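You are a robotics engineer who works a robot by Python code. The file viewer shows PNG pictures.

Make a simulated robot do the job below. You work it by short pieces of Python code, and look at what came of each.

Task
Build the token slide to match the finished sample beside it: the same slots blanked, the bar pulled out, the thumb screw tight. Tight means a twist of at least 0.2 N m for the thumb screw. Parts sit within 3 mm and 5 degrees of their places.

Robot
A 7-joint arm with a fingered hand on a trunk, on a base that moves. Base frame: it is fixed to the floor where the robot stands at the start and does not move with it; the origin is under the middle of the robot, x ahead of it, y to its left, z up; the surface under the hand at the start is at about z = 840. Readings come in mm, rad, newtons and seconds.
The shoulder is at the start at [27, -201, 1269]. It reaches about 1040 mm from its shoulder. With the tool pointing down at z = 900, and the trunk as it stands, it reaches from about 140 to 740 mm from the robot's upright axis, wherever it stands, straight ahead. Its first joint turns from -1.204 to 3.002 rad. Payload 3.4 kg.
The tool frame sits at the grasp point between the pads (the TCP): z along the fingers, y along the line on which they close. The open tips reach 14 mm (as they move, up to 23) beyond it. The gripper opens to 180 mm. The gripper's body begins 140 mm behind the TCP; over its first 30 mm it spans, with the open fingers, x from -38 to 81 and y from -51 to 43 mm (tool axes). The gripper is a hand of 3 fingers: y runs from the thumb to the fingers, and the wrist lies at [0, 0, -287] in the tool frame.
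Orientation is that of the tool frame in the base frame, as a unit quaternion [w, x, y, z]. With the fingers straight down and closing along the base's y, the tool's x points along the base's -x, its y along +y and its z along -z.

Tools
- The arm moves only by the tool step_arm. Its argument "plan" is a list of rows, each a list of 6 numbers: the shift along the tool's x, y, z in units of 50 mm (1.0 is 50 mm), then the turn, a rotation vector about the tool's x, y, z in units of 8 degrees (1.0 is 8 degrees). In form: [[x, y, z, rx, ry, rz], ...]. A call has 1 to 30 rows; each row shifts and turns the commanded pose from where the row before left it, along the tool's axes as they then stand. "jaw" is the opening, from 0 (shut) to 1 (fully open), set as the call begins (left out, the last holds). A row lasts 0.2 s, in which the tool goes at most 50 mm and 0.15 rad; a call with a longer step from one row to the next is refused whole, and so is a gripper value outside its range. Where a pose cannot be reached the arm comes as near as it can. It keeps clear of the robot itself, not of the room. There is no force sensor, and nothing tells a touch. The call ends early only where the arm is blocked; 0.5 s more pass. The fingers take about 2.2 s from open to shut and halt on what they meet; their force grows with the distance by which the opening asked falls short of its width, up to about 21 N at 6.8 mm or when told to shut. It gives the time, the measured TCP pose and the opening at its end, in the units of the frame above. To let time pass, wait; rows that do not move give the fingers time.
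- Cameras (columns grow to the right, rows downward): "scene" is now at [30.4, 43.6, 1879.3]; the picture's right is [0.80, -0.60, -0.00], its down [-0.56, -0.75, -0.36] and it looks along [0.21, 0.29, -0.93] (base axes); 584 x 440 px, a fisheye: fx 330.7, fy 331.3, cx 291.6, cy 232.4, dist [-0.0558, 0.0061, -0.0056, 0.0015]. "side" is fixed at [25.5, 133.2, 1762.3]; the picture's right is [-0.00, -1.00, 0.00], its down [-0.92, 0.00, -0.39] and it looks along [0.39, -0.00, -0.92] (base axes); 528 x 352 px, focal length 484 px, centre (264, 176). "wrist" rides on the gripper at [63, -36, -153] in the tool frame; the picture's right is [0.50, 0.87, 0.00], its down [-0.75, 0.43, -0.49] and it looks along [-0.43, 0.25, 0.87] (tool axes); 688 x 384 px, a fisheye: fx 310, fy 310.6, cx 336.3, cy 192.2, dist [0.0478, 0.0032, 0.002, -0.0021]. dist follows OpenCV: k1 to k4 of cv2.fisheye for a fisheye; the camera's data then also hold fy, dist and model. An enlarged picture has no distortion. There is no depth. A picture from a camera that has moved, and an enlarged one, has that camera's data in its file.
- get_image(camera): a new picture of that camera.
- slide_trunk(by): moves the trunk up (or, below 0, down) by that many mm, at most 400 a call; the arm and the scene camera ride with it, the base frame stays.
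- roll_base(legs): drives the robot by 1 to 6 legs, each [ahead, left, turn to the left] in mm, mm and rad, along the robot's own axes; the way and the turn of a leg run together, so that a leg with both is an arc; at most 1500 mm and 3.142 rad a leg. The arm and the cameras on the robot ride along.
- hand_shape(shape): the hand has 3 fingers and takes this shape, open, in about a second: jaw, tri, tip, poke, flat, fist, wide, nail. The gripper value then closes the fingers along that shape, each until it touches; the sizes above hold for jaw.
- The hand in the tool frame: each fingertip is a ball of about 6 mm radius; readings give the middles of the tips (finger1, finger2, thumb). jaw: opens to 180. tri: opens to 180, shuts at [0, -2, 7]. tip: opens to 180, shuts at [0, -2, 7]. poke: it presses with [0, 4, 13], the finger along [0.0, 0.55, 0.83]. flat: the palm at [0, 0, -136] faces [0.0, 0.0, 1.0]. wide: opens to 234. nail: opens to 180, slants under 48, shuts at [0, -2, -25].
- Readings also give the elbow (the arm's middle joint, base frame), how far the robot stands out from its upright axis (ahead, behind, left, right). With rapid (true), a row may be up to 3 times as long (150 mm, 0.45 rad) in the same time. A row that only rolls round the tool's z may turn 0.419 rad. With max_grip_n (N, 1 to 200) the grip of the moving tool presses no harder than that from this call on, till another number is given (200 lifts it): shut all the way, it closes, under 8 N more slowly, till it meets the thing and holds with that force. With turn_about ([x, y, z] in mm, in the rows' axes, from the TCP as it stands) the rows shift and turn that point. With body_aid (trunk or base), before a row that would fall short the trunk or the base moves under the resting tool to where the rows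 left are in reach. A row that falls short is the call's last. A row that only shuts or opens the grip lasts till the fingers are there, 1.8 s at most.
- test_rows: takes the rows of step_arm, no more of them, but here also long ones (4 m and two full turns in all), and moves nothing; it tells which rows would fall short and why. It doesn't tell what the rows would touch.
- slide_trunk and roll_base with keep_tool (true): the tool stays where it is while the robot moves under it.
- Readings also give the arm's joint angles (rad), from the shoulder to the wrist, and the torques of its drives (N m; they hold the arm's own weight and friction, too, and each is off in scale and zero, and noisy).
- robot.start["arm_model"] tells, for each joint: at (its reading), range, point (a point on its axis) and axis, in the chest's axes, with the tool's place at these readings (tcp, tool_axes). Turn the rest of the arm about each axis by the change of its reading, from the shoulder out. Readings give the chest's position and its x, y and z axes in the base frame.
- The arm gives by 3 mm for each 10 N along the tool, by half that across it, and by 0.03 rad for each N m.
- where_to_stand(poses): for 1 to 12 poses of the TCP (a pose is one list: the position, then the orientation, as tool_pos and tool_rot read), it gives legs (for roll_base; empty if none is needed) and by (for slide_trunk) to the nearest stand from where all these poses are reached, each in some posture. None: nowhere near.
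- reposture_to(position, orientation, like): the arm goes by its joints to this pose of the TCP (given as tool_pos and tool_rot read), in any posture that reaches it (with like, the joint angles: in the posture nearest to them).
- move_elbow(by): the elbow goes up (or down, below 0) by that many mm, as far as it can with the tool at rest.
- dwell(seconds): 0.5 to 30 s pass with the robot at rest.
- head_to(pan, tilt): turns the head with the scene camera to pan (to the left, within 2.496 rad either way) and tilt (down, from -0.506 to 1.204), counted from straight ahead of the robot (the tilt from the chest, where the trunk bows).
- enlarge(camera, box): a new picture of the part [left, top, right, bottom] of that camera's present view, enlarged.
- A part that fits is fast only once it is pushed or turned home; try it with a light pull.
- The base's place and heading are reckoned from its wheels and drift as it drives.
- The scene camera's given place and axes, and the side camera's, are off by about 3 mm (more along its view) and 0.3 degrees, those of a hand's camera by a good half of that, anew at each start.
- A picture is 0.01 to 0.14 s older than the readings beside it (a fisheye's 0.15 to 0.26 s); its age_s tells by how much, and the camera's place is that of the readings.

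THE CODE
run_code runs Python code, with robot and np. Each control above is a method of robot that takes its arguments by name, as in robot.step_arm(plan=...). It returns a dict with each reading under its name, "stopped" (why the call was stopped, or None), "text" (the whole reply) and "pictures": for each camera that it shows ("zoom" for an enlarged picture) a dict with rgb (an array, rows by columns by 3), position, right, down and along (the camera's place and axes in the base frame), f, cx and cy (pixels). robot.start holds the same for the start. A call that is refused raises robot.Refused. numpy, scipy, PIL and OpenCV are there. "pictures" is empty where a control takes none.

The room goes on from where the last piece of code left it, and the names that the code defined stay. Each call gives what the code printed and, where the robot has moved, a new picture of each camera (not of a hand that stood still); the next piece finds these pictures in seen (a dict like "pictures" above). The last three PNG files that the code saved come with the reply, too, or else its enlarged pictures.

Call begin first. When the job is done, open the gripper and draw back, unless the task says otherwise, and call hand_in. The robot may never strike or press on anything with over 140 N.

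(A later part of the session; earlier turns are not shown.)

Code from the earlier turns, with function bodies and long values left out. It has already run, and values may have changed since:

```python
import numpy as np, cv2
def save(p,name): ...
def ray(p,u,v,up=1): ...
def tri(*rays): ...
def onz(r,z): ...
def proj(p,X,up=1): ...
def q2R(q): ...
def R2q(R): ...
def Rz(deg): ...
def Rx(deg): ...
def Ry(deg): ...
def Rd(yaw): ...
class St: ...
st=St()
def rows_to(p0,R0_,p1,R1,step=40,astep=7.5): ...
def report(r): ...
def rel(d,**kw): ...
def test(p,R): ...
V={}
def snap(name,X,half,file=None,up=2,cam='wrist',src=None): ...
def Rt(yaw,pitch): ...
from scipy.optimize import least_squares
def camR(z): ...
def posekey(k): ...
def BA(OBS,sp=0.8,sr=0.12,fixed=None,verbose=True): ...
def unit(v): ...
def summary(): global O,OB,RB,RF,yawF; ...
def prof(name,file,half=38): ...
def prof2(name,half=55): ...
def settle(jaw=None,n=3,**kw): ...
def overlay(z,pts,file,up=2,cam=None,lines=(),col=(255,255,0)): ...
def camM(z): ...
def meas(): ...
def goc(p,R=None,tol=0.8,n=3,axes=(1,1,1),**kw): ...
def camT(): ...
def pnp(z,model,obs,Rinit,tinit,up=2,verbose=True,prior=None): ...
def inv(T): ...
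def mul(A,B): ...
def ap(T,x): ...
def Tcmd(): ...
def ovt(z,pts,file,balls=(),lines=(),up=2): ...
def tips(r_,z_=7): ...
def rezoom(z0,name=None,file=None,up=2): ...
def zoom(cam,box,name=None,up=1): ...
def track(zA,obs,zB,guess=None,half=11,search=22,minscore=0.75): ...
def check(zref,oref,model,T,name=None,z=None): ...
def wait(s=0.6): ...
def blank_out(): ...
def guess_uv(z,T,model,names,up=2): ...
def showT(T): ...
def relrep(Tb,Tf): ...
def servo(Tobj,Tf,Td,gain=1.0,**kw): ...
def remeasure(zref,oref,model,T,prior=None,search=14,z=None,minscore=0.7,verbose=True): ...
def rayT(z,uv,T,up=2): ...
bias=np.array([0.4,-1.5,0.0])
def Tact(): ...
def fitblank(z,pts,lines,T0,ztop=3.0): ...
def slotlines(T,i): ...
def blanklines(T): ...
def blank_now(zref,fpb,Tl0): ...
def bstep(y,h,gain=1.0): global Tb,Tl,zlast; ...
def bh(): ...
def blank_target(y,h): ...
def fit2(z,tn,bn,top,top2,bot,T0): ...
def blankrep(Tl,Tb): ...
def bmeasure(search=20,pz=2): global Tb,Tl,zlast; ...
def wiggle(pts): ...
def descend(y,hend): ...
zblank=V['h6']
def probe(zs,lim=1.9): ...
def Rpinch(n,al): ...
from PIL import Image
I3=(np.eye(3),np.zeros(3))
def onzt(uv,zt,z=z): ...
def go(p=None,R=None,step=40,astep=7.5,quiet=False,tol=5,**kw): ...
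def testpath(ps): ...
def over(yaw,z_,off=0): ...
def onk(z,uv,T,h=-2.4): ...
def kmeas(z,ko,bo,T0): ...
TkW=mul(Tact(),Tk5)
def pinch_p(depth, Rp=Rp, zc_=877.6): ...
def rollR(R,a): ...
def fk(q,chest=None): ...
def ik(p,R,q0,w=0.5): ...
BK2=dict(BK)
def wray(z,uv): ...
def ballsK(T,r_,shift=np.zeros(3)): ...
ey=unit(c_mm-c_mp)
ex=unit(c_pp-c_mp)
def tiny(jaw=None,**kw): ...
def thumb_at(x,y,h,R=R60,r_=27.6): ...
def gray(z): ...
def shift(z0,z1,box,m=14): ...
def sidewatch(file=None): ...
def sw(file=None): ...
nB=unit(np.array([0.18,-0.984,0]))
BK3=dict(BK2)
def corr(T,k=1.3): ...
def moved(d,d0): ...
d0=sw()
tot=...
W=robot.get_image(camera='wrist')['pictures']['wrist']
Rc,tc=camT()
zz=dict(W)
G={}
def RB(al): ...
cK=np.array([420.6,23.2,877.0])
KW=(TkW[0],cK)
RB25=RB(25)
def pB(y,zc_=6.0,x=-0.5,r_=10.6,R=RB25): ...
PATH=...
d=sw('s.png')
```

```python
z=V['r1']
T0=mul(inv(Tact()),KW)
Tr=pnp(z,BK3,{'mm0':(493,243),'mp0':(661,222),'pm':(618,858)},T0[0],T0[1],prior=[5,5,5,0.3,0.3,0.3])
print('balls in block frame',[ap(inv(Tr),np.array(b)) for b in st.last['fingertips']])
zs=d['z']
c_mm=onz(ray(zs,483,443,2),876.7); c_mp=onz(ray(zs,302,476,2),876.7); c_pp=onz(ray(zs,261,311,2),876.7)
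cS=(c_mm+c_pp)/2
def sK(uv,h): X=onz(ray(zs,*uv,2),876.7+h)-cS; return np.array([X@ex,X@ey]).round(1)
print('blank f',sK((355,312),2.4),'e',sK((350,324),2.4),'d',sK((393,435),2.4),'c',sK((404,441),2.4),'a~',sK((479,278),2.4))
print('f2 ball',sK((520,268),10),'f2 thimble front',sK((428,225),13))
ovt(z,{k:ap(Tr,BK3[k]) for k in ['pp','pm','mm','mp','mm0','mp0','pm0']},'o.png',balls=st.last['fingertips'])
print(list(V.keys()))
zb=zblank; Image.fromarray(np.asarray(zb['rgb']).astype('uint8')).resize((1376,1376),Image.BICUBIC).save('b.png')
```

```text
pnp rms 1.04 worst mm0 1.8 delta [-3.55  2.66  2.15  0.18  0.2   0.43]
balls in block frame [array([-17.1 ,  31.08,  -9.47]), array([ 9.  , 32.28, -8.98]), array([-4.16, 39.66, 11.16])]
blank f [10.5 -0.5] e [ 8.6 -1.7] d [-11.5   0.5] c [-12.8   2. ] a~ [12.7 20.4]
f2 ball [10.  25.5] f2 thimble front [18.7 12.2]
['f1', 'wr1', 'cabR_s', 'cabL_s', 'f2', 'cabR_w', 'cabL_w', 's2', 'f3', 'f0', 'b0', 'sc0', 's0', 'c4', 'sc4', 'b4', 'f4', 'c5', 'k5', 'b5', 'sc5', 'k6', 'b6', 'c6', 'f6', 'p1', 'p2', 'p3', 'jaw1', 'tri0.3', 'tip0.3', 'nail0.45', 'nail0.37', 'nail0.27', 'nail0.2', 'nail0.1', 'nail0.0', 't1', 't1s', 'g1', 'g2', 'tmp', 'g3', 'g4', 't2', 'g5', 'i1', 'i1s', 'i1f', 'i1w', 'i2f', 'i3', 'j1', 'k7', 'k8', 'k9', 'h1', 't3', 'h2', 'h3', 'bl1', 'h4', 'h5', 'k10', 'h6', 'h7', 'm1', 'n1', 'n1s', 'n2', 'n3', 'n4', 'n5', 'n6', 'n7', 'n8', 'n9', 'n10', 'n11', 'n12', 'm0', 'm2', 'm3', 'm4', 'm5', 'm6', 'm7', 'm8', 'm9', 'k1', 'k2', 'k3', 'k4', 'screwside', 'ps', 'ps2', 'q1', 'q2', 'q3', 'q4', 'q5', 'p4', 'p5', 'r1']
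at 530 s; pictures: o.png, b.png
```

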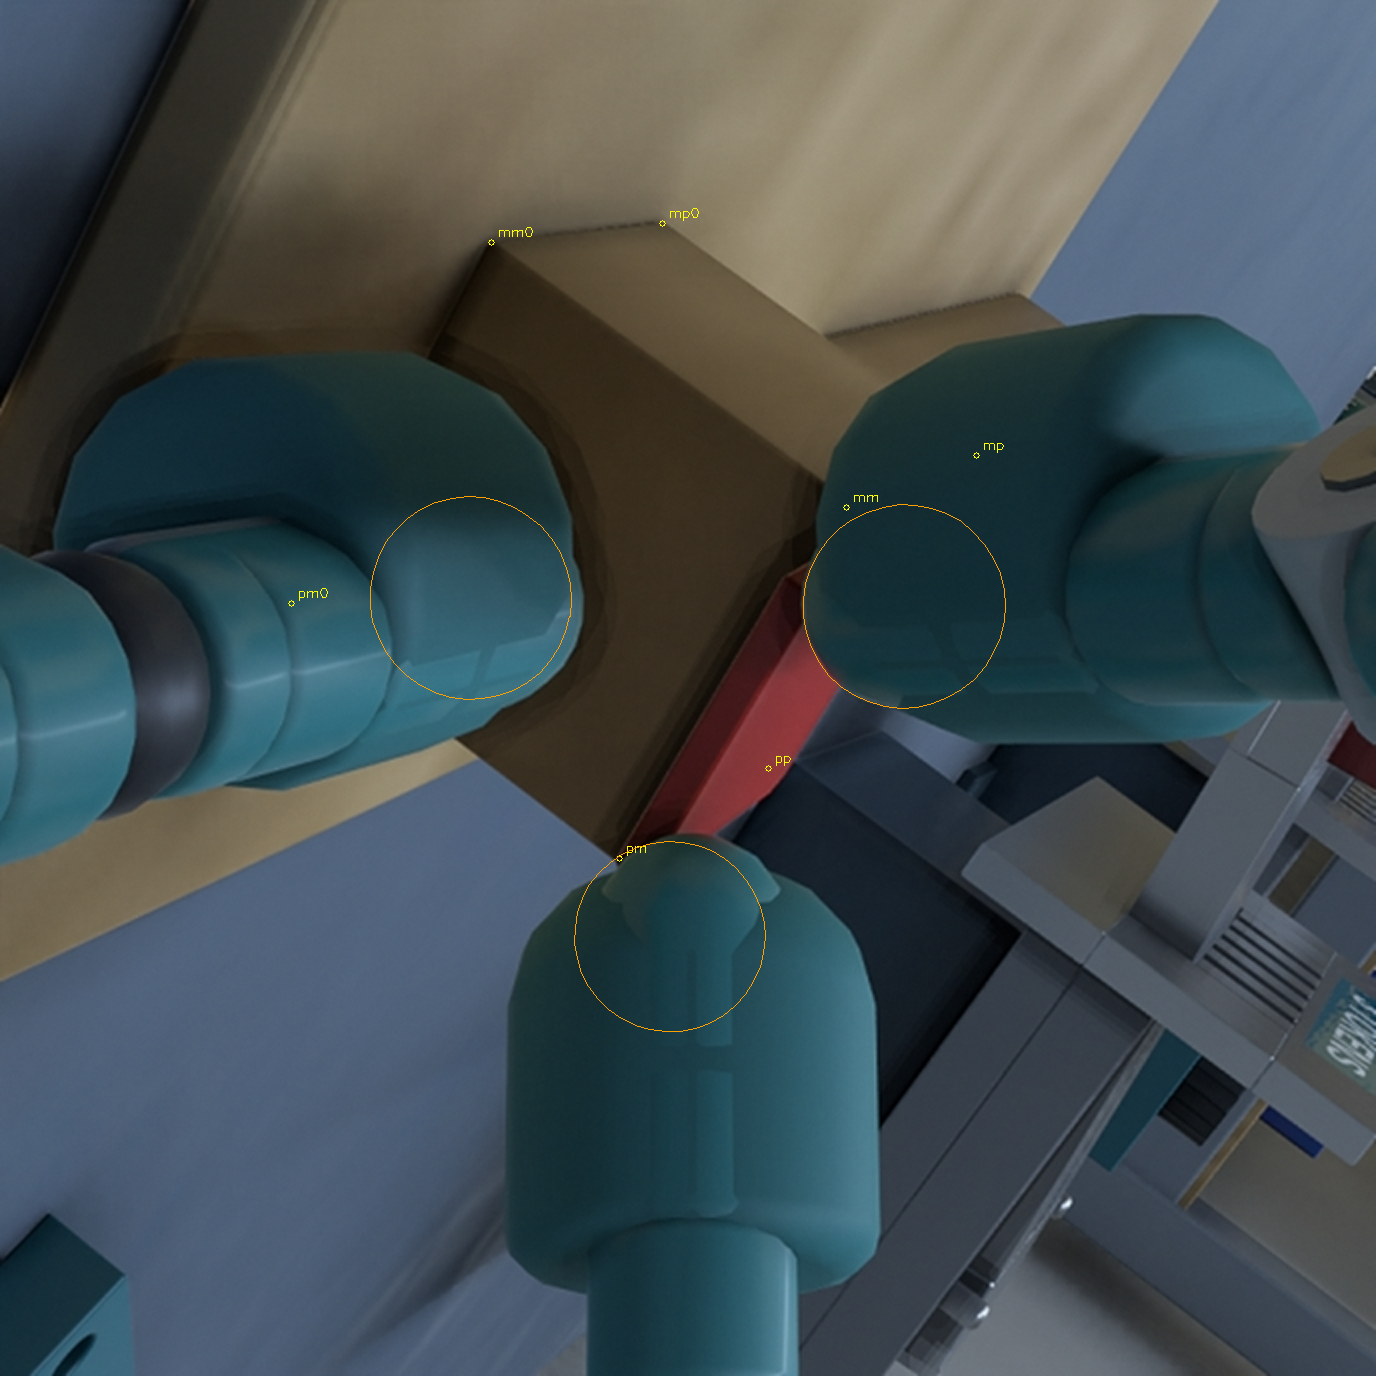

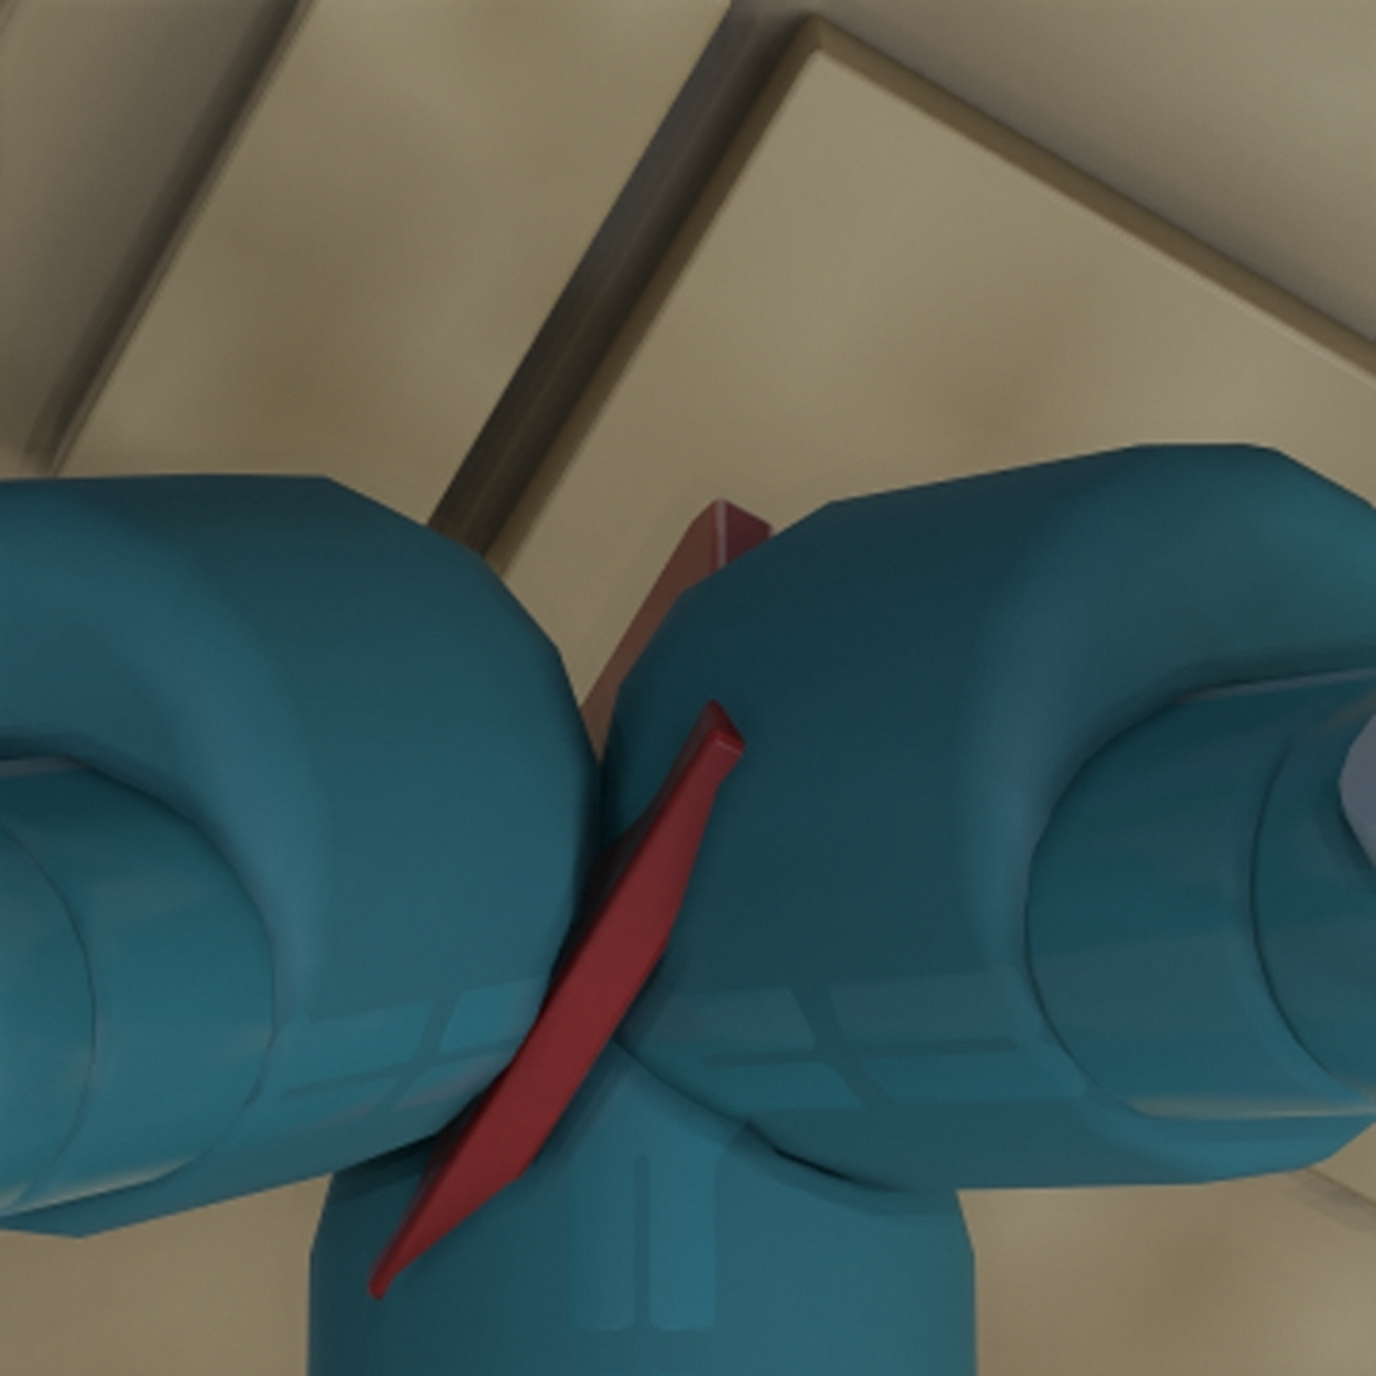

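```python
AZ=[np.array([0.866,0.5,0]),np.array([-0.866,0.5,0]),np.array([0,-1.,0])]
OUT={2:[(220,318),(335,317),(430,360),(480,420),(500,480),(420,692),(330,725),(230,753)],
     0:[(1215,280),(1120,295),(1025,310),(935,360),(897,420),(882,490),(990,697),(1040,710),(1150,711)],
     1:[(508,1160),(511,1060),(540,985),(600,938),(780,935),(843,980),(873,1060),(875,1170)]}
BALL={2:[(514,570),(500,620),(460,660)],0:[(867,570),(885,630),(930,668)],1:[(690,892),(640,908),(740,906)]}
def raypt(o,d,P): v=P-o; return np.linalg.norm(v-d*(v@d))
def thimble(i,r_,par):
    a,b,R,phi=par[:4]; C=AZ[i]*(r_+a)+[0,0,7+b]; u=AZ[i]*np.sin(np.radians(phi))-np.array([0,0,np.cos(np.radians(phi))]); return C,u,R
def res(x):
    e=[]
    for i,ps in OUT.items():
        C,u,R=thimble(i,19.2,x)
        for uv in ps:
            o,d_=rayT(V['p2'],uv,I3); e.append(min(raypt(o,d_,C+u*s) for s in np.linspace(0,16,33))-R)
    return np.array(e)
s=least_squares(res,[6,-3,11,23]); THP=s.x; print(THP,np.abs(s.fun).max(),s.fun.std())
def resb(x):
    return np.array([raypt(*rayT(V['p2'],uv,I3),AZ[i]*(19.2+x[0])+[0,0,7+x[1]])-x[2] for i,ps in BALL.items() for uv in ps])
s=least_squares(resb,[0,0,6]); print('ball',s.x,s.fun.round(2))
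print('front extent',7+THP[1]+THP[2],'inner extent from ball centre',THP[0]-THP[2])
```

```text
[ 7.24  0.11 11.99 36.84] 1.2185118272825584 0.4722326790976197
ball [0.29 0.98 6.43] [ 0.04 -0.   -0.07 -0.09  0.02  0.09  0.07 -0.09  0.03]
front extent 19.095581368482577 inner extent from ball centre -4.745503301104922
at 530 s; pictures: none, as the robot has not moved
```

```python
go(st.p+6*ey+[0,0,1],step=2,quiet=True); go(st.p+20*ey+[0,0,25],step=10,quiet=True)
RN=Rpinch(nB,60)@Rz(-120)
def f1_at(x,y,h,R=RN,r_=27.6): return cK+ex*x+ey*y+[0,0,h]-R@(AZ[0]*r_+[0,0,7])-bias
go(f1_at(3,5,70),RN,step=20,astep=6,jaw=0.11); print(st.last['joint angles'])
settle(0.24,2); wait(0.3); d=sw('s.png')
go(f1_at(3,-11,35),step=15); go(f1_at(3,-11,16),step=8); wait(0.6)
z=zoom('wrist',[276,85,416,225],'z.png',2); V['q6']=z; z['cmd']=(st.p.copy(),st.R.copy()); print(st.last['fingertips'])
```

```text
t 535.7 cmd [429.01  -6.62 939.26] meas-cmd [-1.01 -1.68 -2.16] rot err deg [ 0.1 -0.2  0. ] w 19.0 stop None
[0.922, 0.806, -1.3, 2.15, 1.337, -1.166, 0.515]
Traceback (most recent call last):
  File "code124", line 5, in <module>
    settle(0.24,2); wait(0.3); d=sw('s.png')
                    ~~~~^^^^^
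  File "code29", line 3, in wait
    st.last=robot.dwell(seconds=s); return st.last
            ~~~~~~~~~~~^^^^^^^^^^^
Refused: 0.3 is not a number from 0.5 to 30
at 537 s; pictures: scene, wrist, side
```

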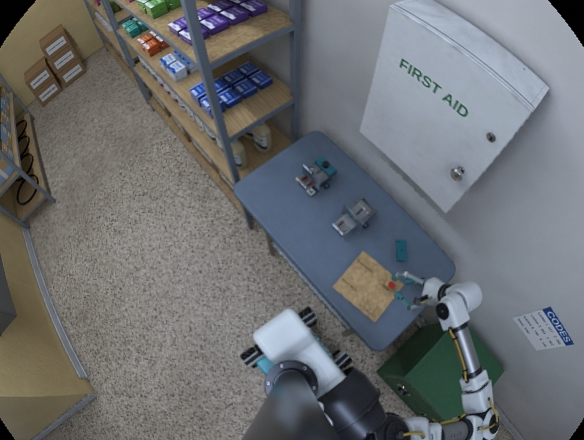

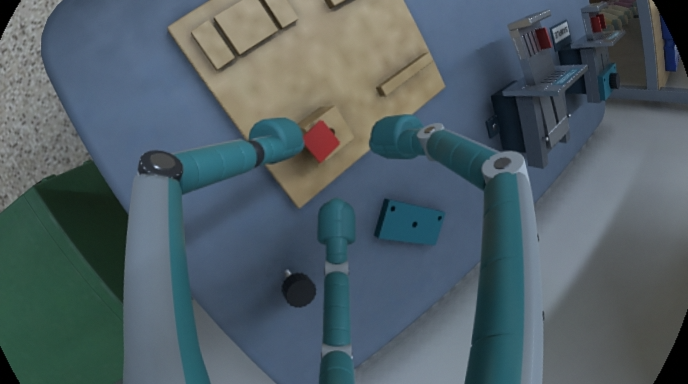

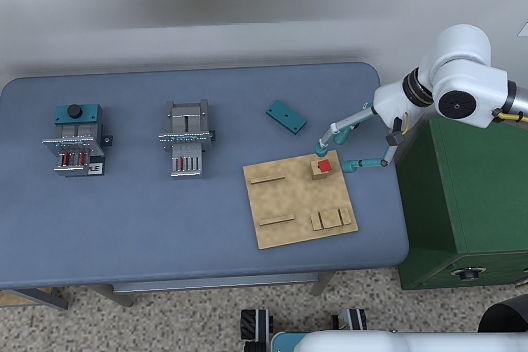

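```python
wait(0.5); d=sw('s.png')
go(f1_at(3,-11,40),step=15); go(f1_at(3,-11,18),step=8); wait(0.6)
z=zoom('wrist',[276,85,416,225],'z.png',2); V['q6']=z; z['cmd']=(st.p.copy(),st.R.copy()); print(st.last['fingertips'])
```

```text
row lo [62.83 85.86] row hi [57.7  80.86] block [-2.53 -0.35]
t 538.3 cmd [426.03   9.1  909.26] meas-cmd [-1.13 -0.8  -2.76] rot err deg [ 0.11 -0.22  0.1 ] w 42.4 stop None
t 539.2 cmd [426.03   9.1  887.26] meas-cmd [ 0.27 -2.3  -0.16] rot err deg [ 0.13 -0.24  0.2 ] w 42.4 stop None
[[23.9, 14.8, 6.7], [-23.4, 12.8, 7.3], [0.0, -27.8, 7.9]]
at 540 s; pictures: scene, wrist, side, s.png, z.png
```

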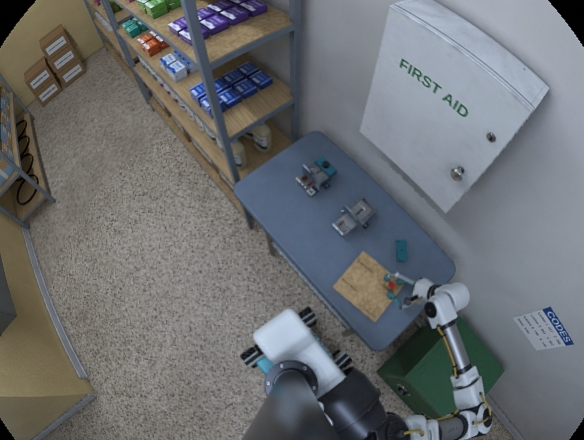

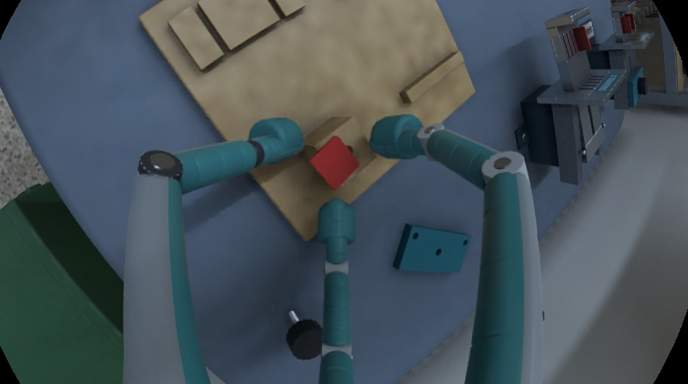

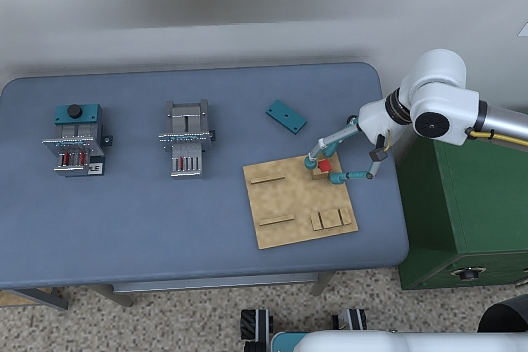

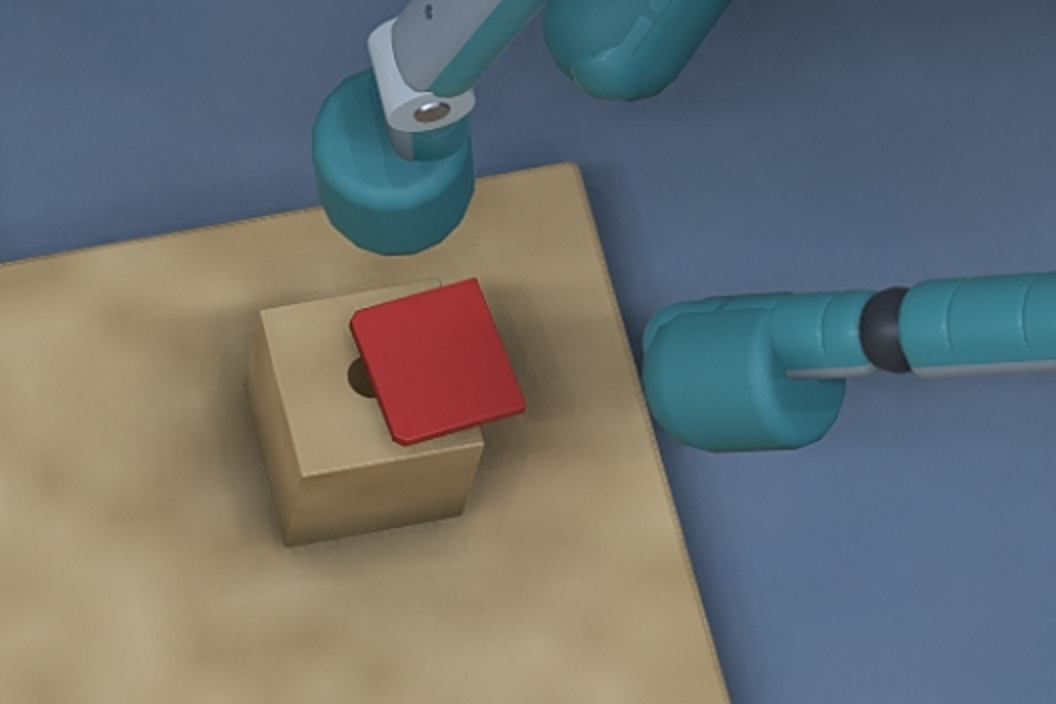

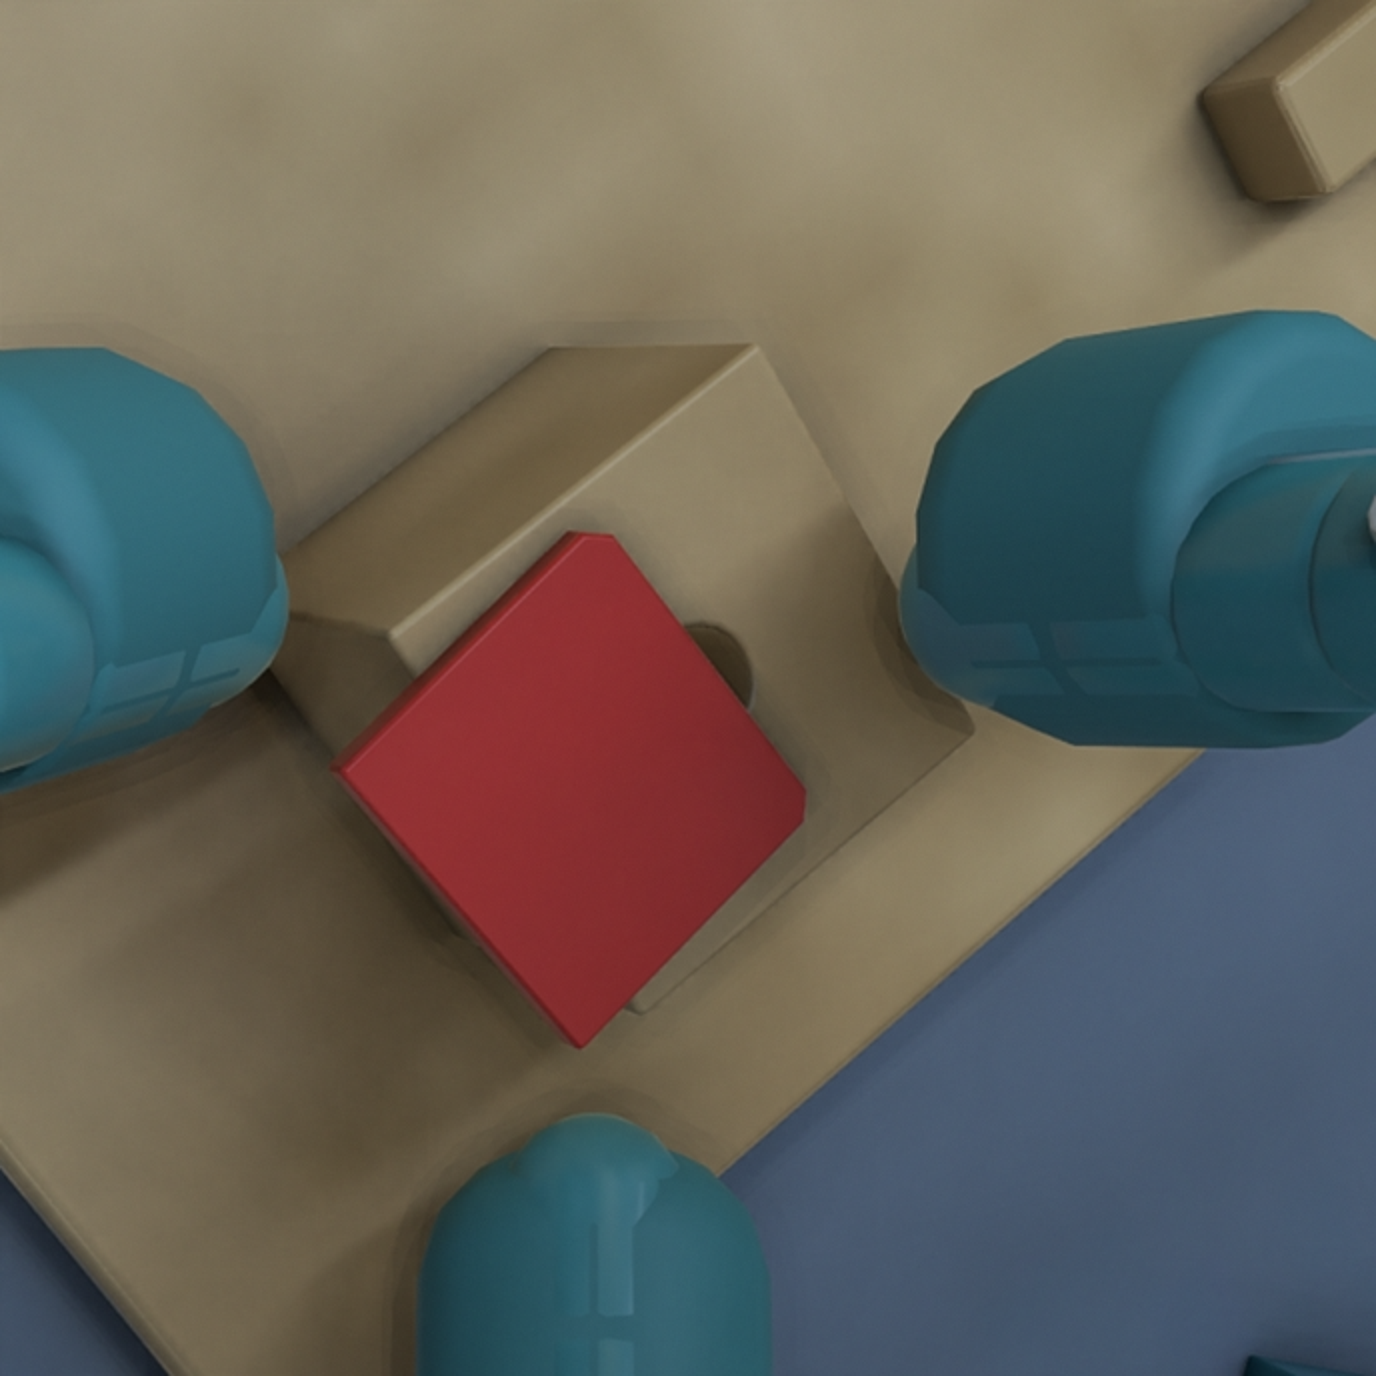

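```python
z=V['q6']; T0=mul(inv(Tact()),KW)
Tk=pnp(z,BK2,{'mp':(756,344),'mm':(390,636),'pm':(641,1016),'pp':(975,731),'mp0':(551,348)},T0[0],T0[1],prior=[5,5,5,0.3,0.3,0.7])
print('balls in block frame',[ap(inv(Tk),np.array(b)) for b in st.last['fingertips']])
print({k:onk(z,v,Tk) for k,v in dict(a=(582,1048),b=(341,772),c=(579,535),d=(612,535),e=(807,794),f=(804,821)).items()})
print(mul(Tact(),Tk))
```

```text
pnp rms 0.63 worst mm 1.3 delta [-1.32  1.27 -0.87  0.22 -0.18 -0.18]
balls in block frame [array([  2.12, -12.09, -18.  ]), array([23.69, 24.18,  3.48]), array([-23.17,  23.4 ,   4.1 ])]
{'a': array([12.9 , 20.02, -2.4 ]), 'b': array([-11.06,  22.68,  -2.4 ]), 'c': array([-13.32,   2.31,  -2.4 ]), 'd': array([-12.03,   0.51,  -2.4 ]), 'e': array([ 9.5 , -1.58, -2.4 ]), 'f': array([10.81, -0.46, -2.4 ])}
(array([[ 0.98,  0.19, -0.  ],
       [ 0.19, -0.98, -0.  ],
       [-0.  ,  0.  , -1.  ]]), array([422.49,  22.7 , 877.52]))
at 540 s; pictures: none, as the robot has not moved
```

```python
go(st.p+0.9*ex+2*ey+[0,0,-7],step=3,quiet=True); go(st.p+[0,0,-2.2],step=1,quiet=True); wait(0.5); d=sw()
go(st.p+2*ey,step=1,quiet=True); wait(0.5); d=sw()
for i in range(14):
    m=(d['lo'][1]+d['hi'][1])/2
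    if m>85.3 or not np.isfinite(m): break
    go(st.p+(0.9 if m<84.2 else 0.5)*ey,step=0.45,quiet=True); wait(0.5); d=sw()
d=sw('s.png'); z=rezoom(V['q6'],'q7','z.png')
```

```text
row lo [62.87 85.86] row hi [57.75 80.92] block [-2.57 -0.35]
row lo [62.92 85.86] row hi [57.83 80.92] block [-2.53 -0.35]
row lo [62.89 85.86] row hi [58.25 80.92] block [-2.57 -0.31]
row lo [62.89 85.86] row hi [59.21 80.86] block [-2.57 -0.31]
row lo [62.9  85.86] row hi [59.97 80.86] block [-2.57 -0.31]
row lo [62.91 85.86] row hi [61.34 80.86] block [-2.53 -0.35]
row lo [63.33 86.18] row hi [61.84 81.32] block [-2.57 -0.35]
row lo [63.39 86.38] row hi [61.79 81.32] block [-2.53 -0.35]
row lo [64.59 87.5 ] row hi [63.04 82.7 ] block [-2.53 -0.35]
row lo [64.65 87.5 ] row hi [63.11 82.76] block [-2.53 -0.35]
row lo [66.31 89.07] row hi [64.74 84.67] block [-2.53 -0.35]
row lo [66.3  89.08] row hi [64.74 84.67] block [-2.57 -0.35]
at 553 s; pictures: scene, wrist, side, s.png, z.png
```

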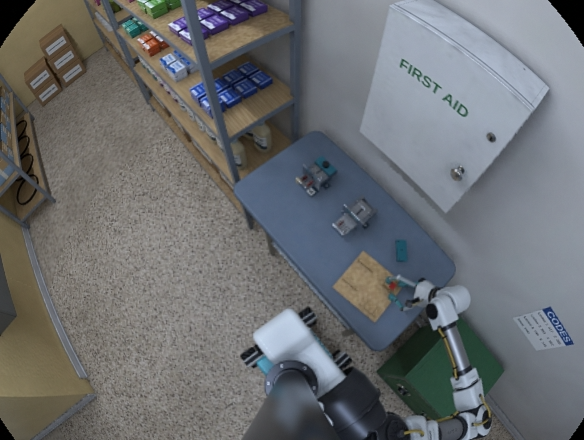

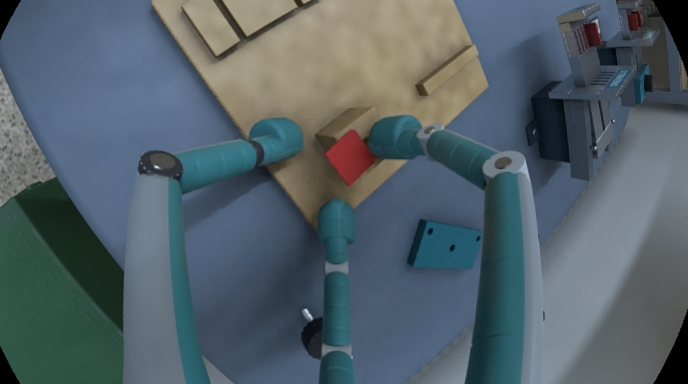

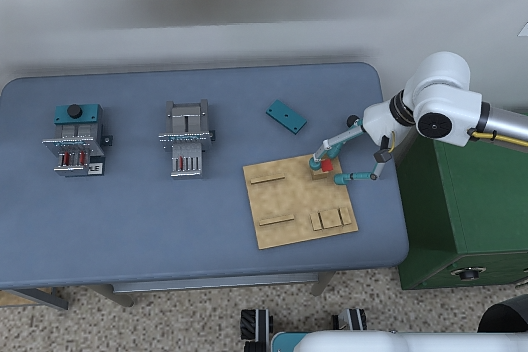

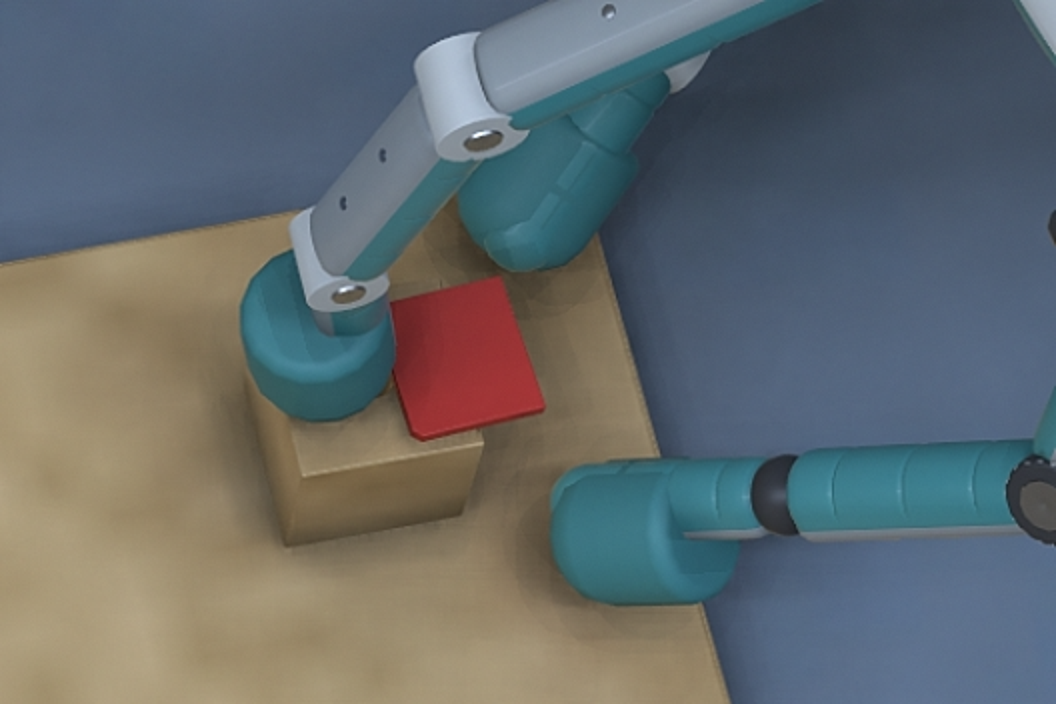

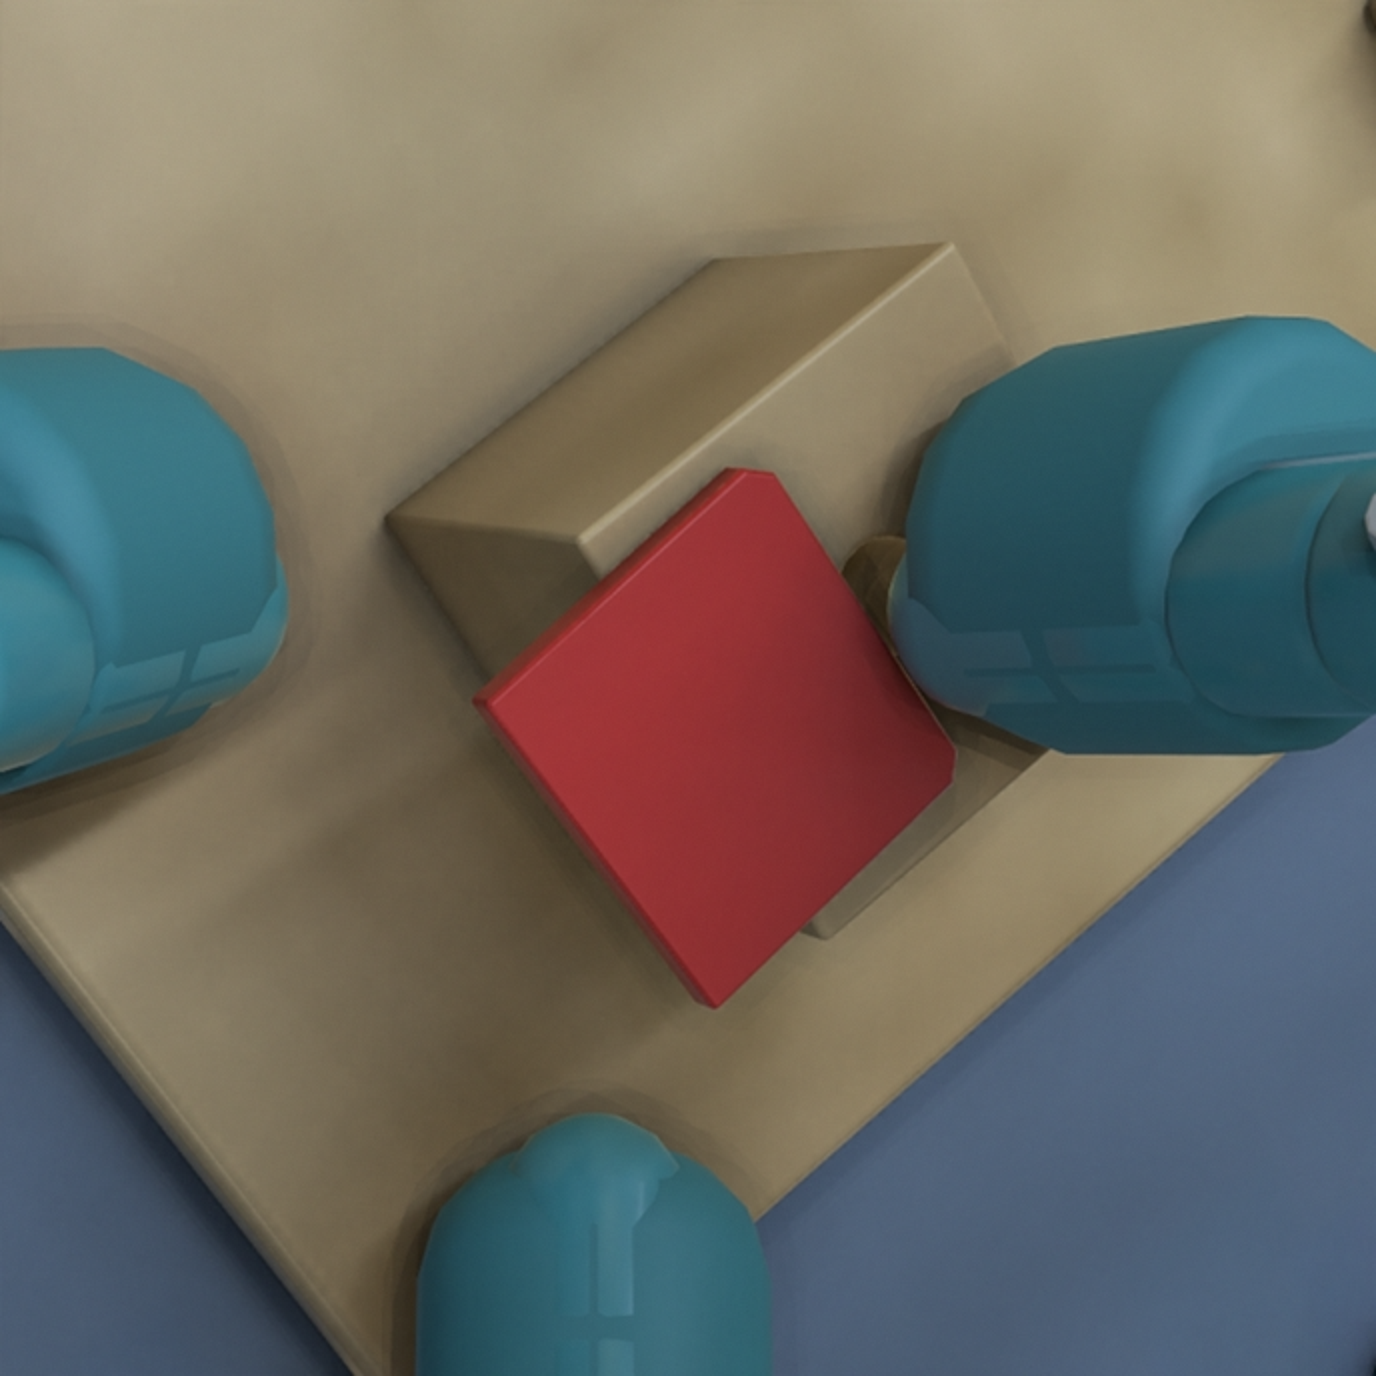

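```python
go(st.p-2.5*ey+[0,0,2.5],step=0.8,quiet=True); go(st.p+[0,0,12],step=3,quiet=True); wait(0.6)
d=sw('s.png'); z=rezoom(V['q6'],'q8','z.png')
```

```text
row lo [66.34 89.08] row hi [64.47 84.74] block [-2.53 -0.39]
at 556 s; pictures: scene, wrist, side, s.png, z.png
```

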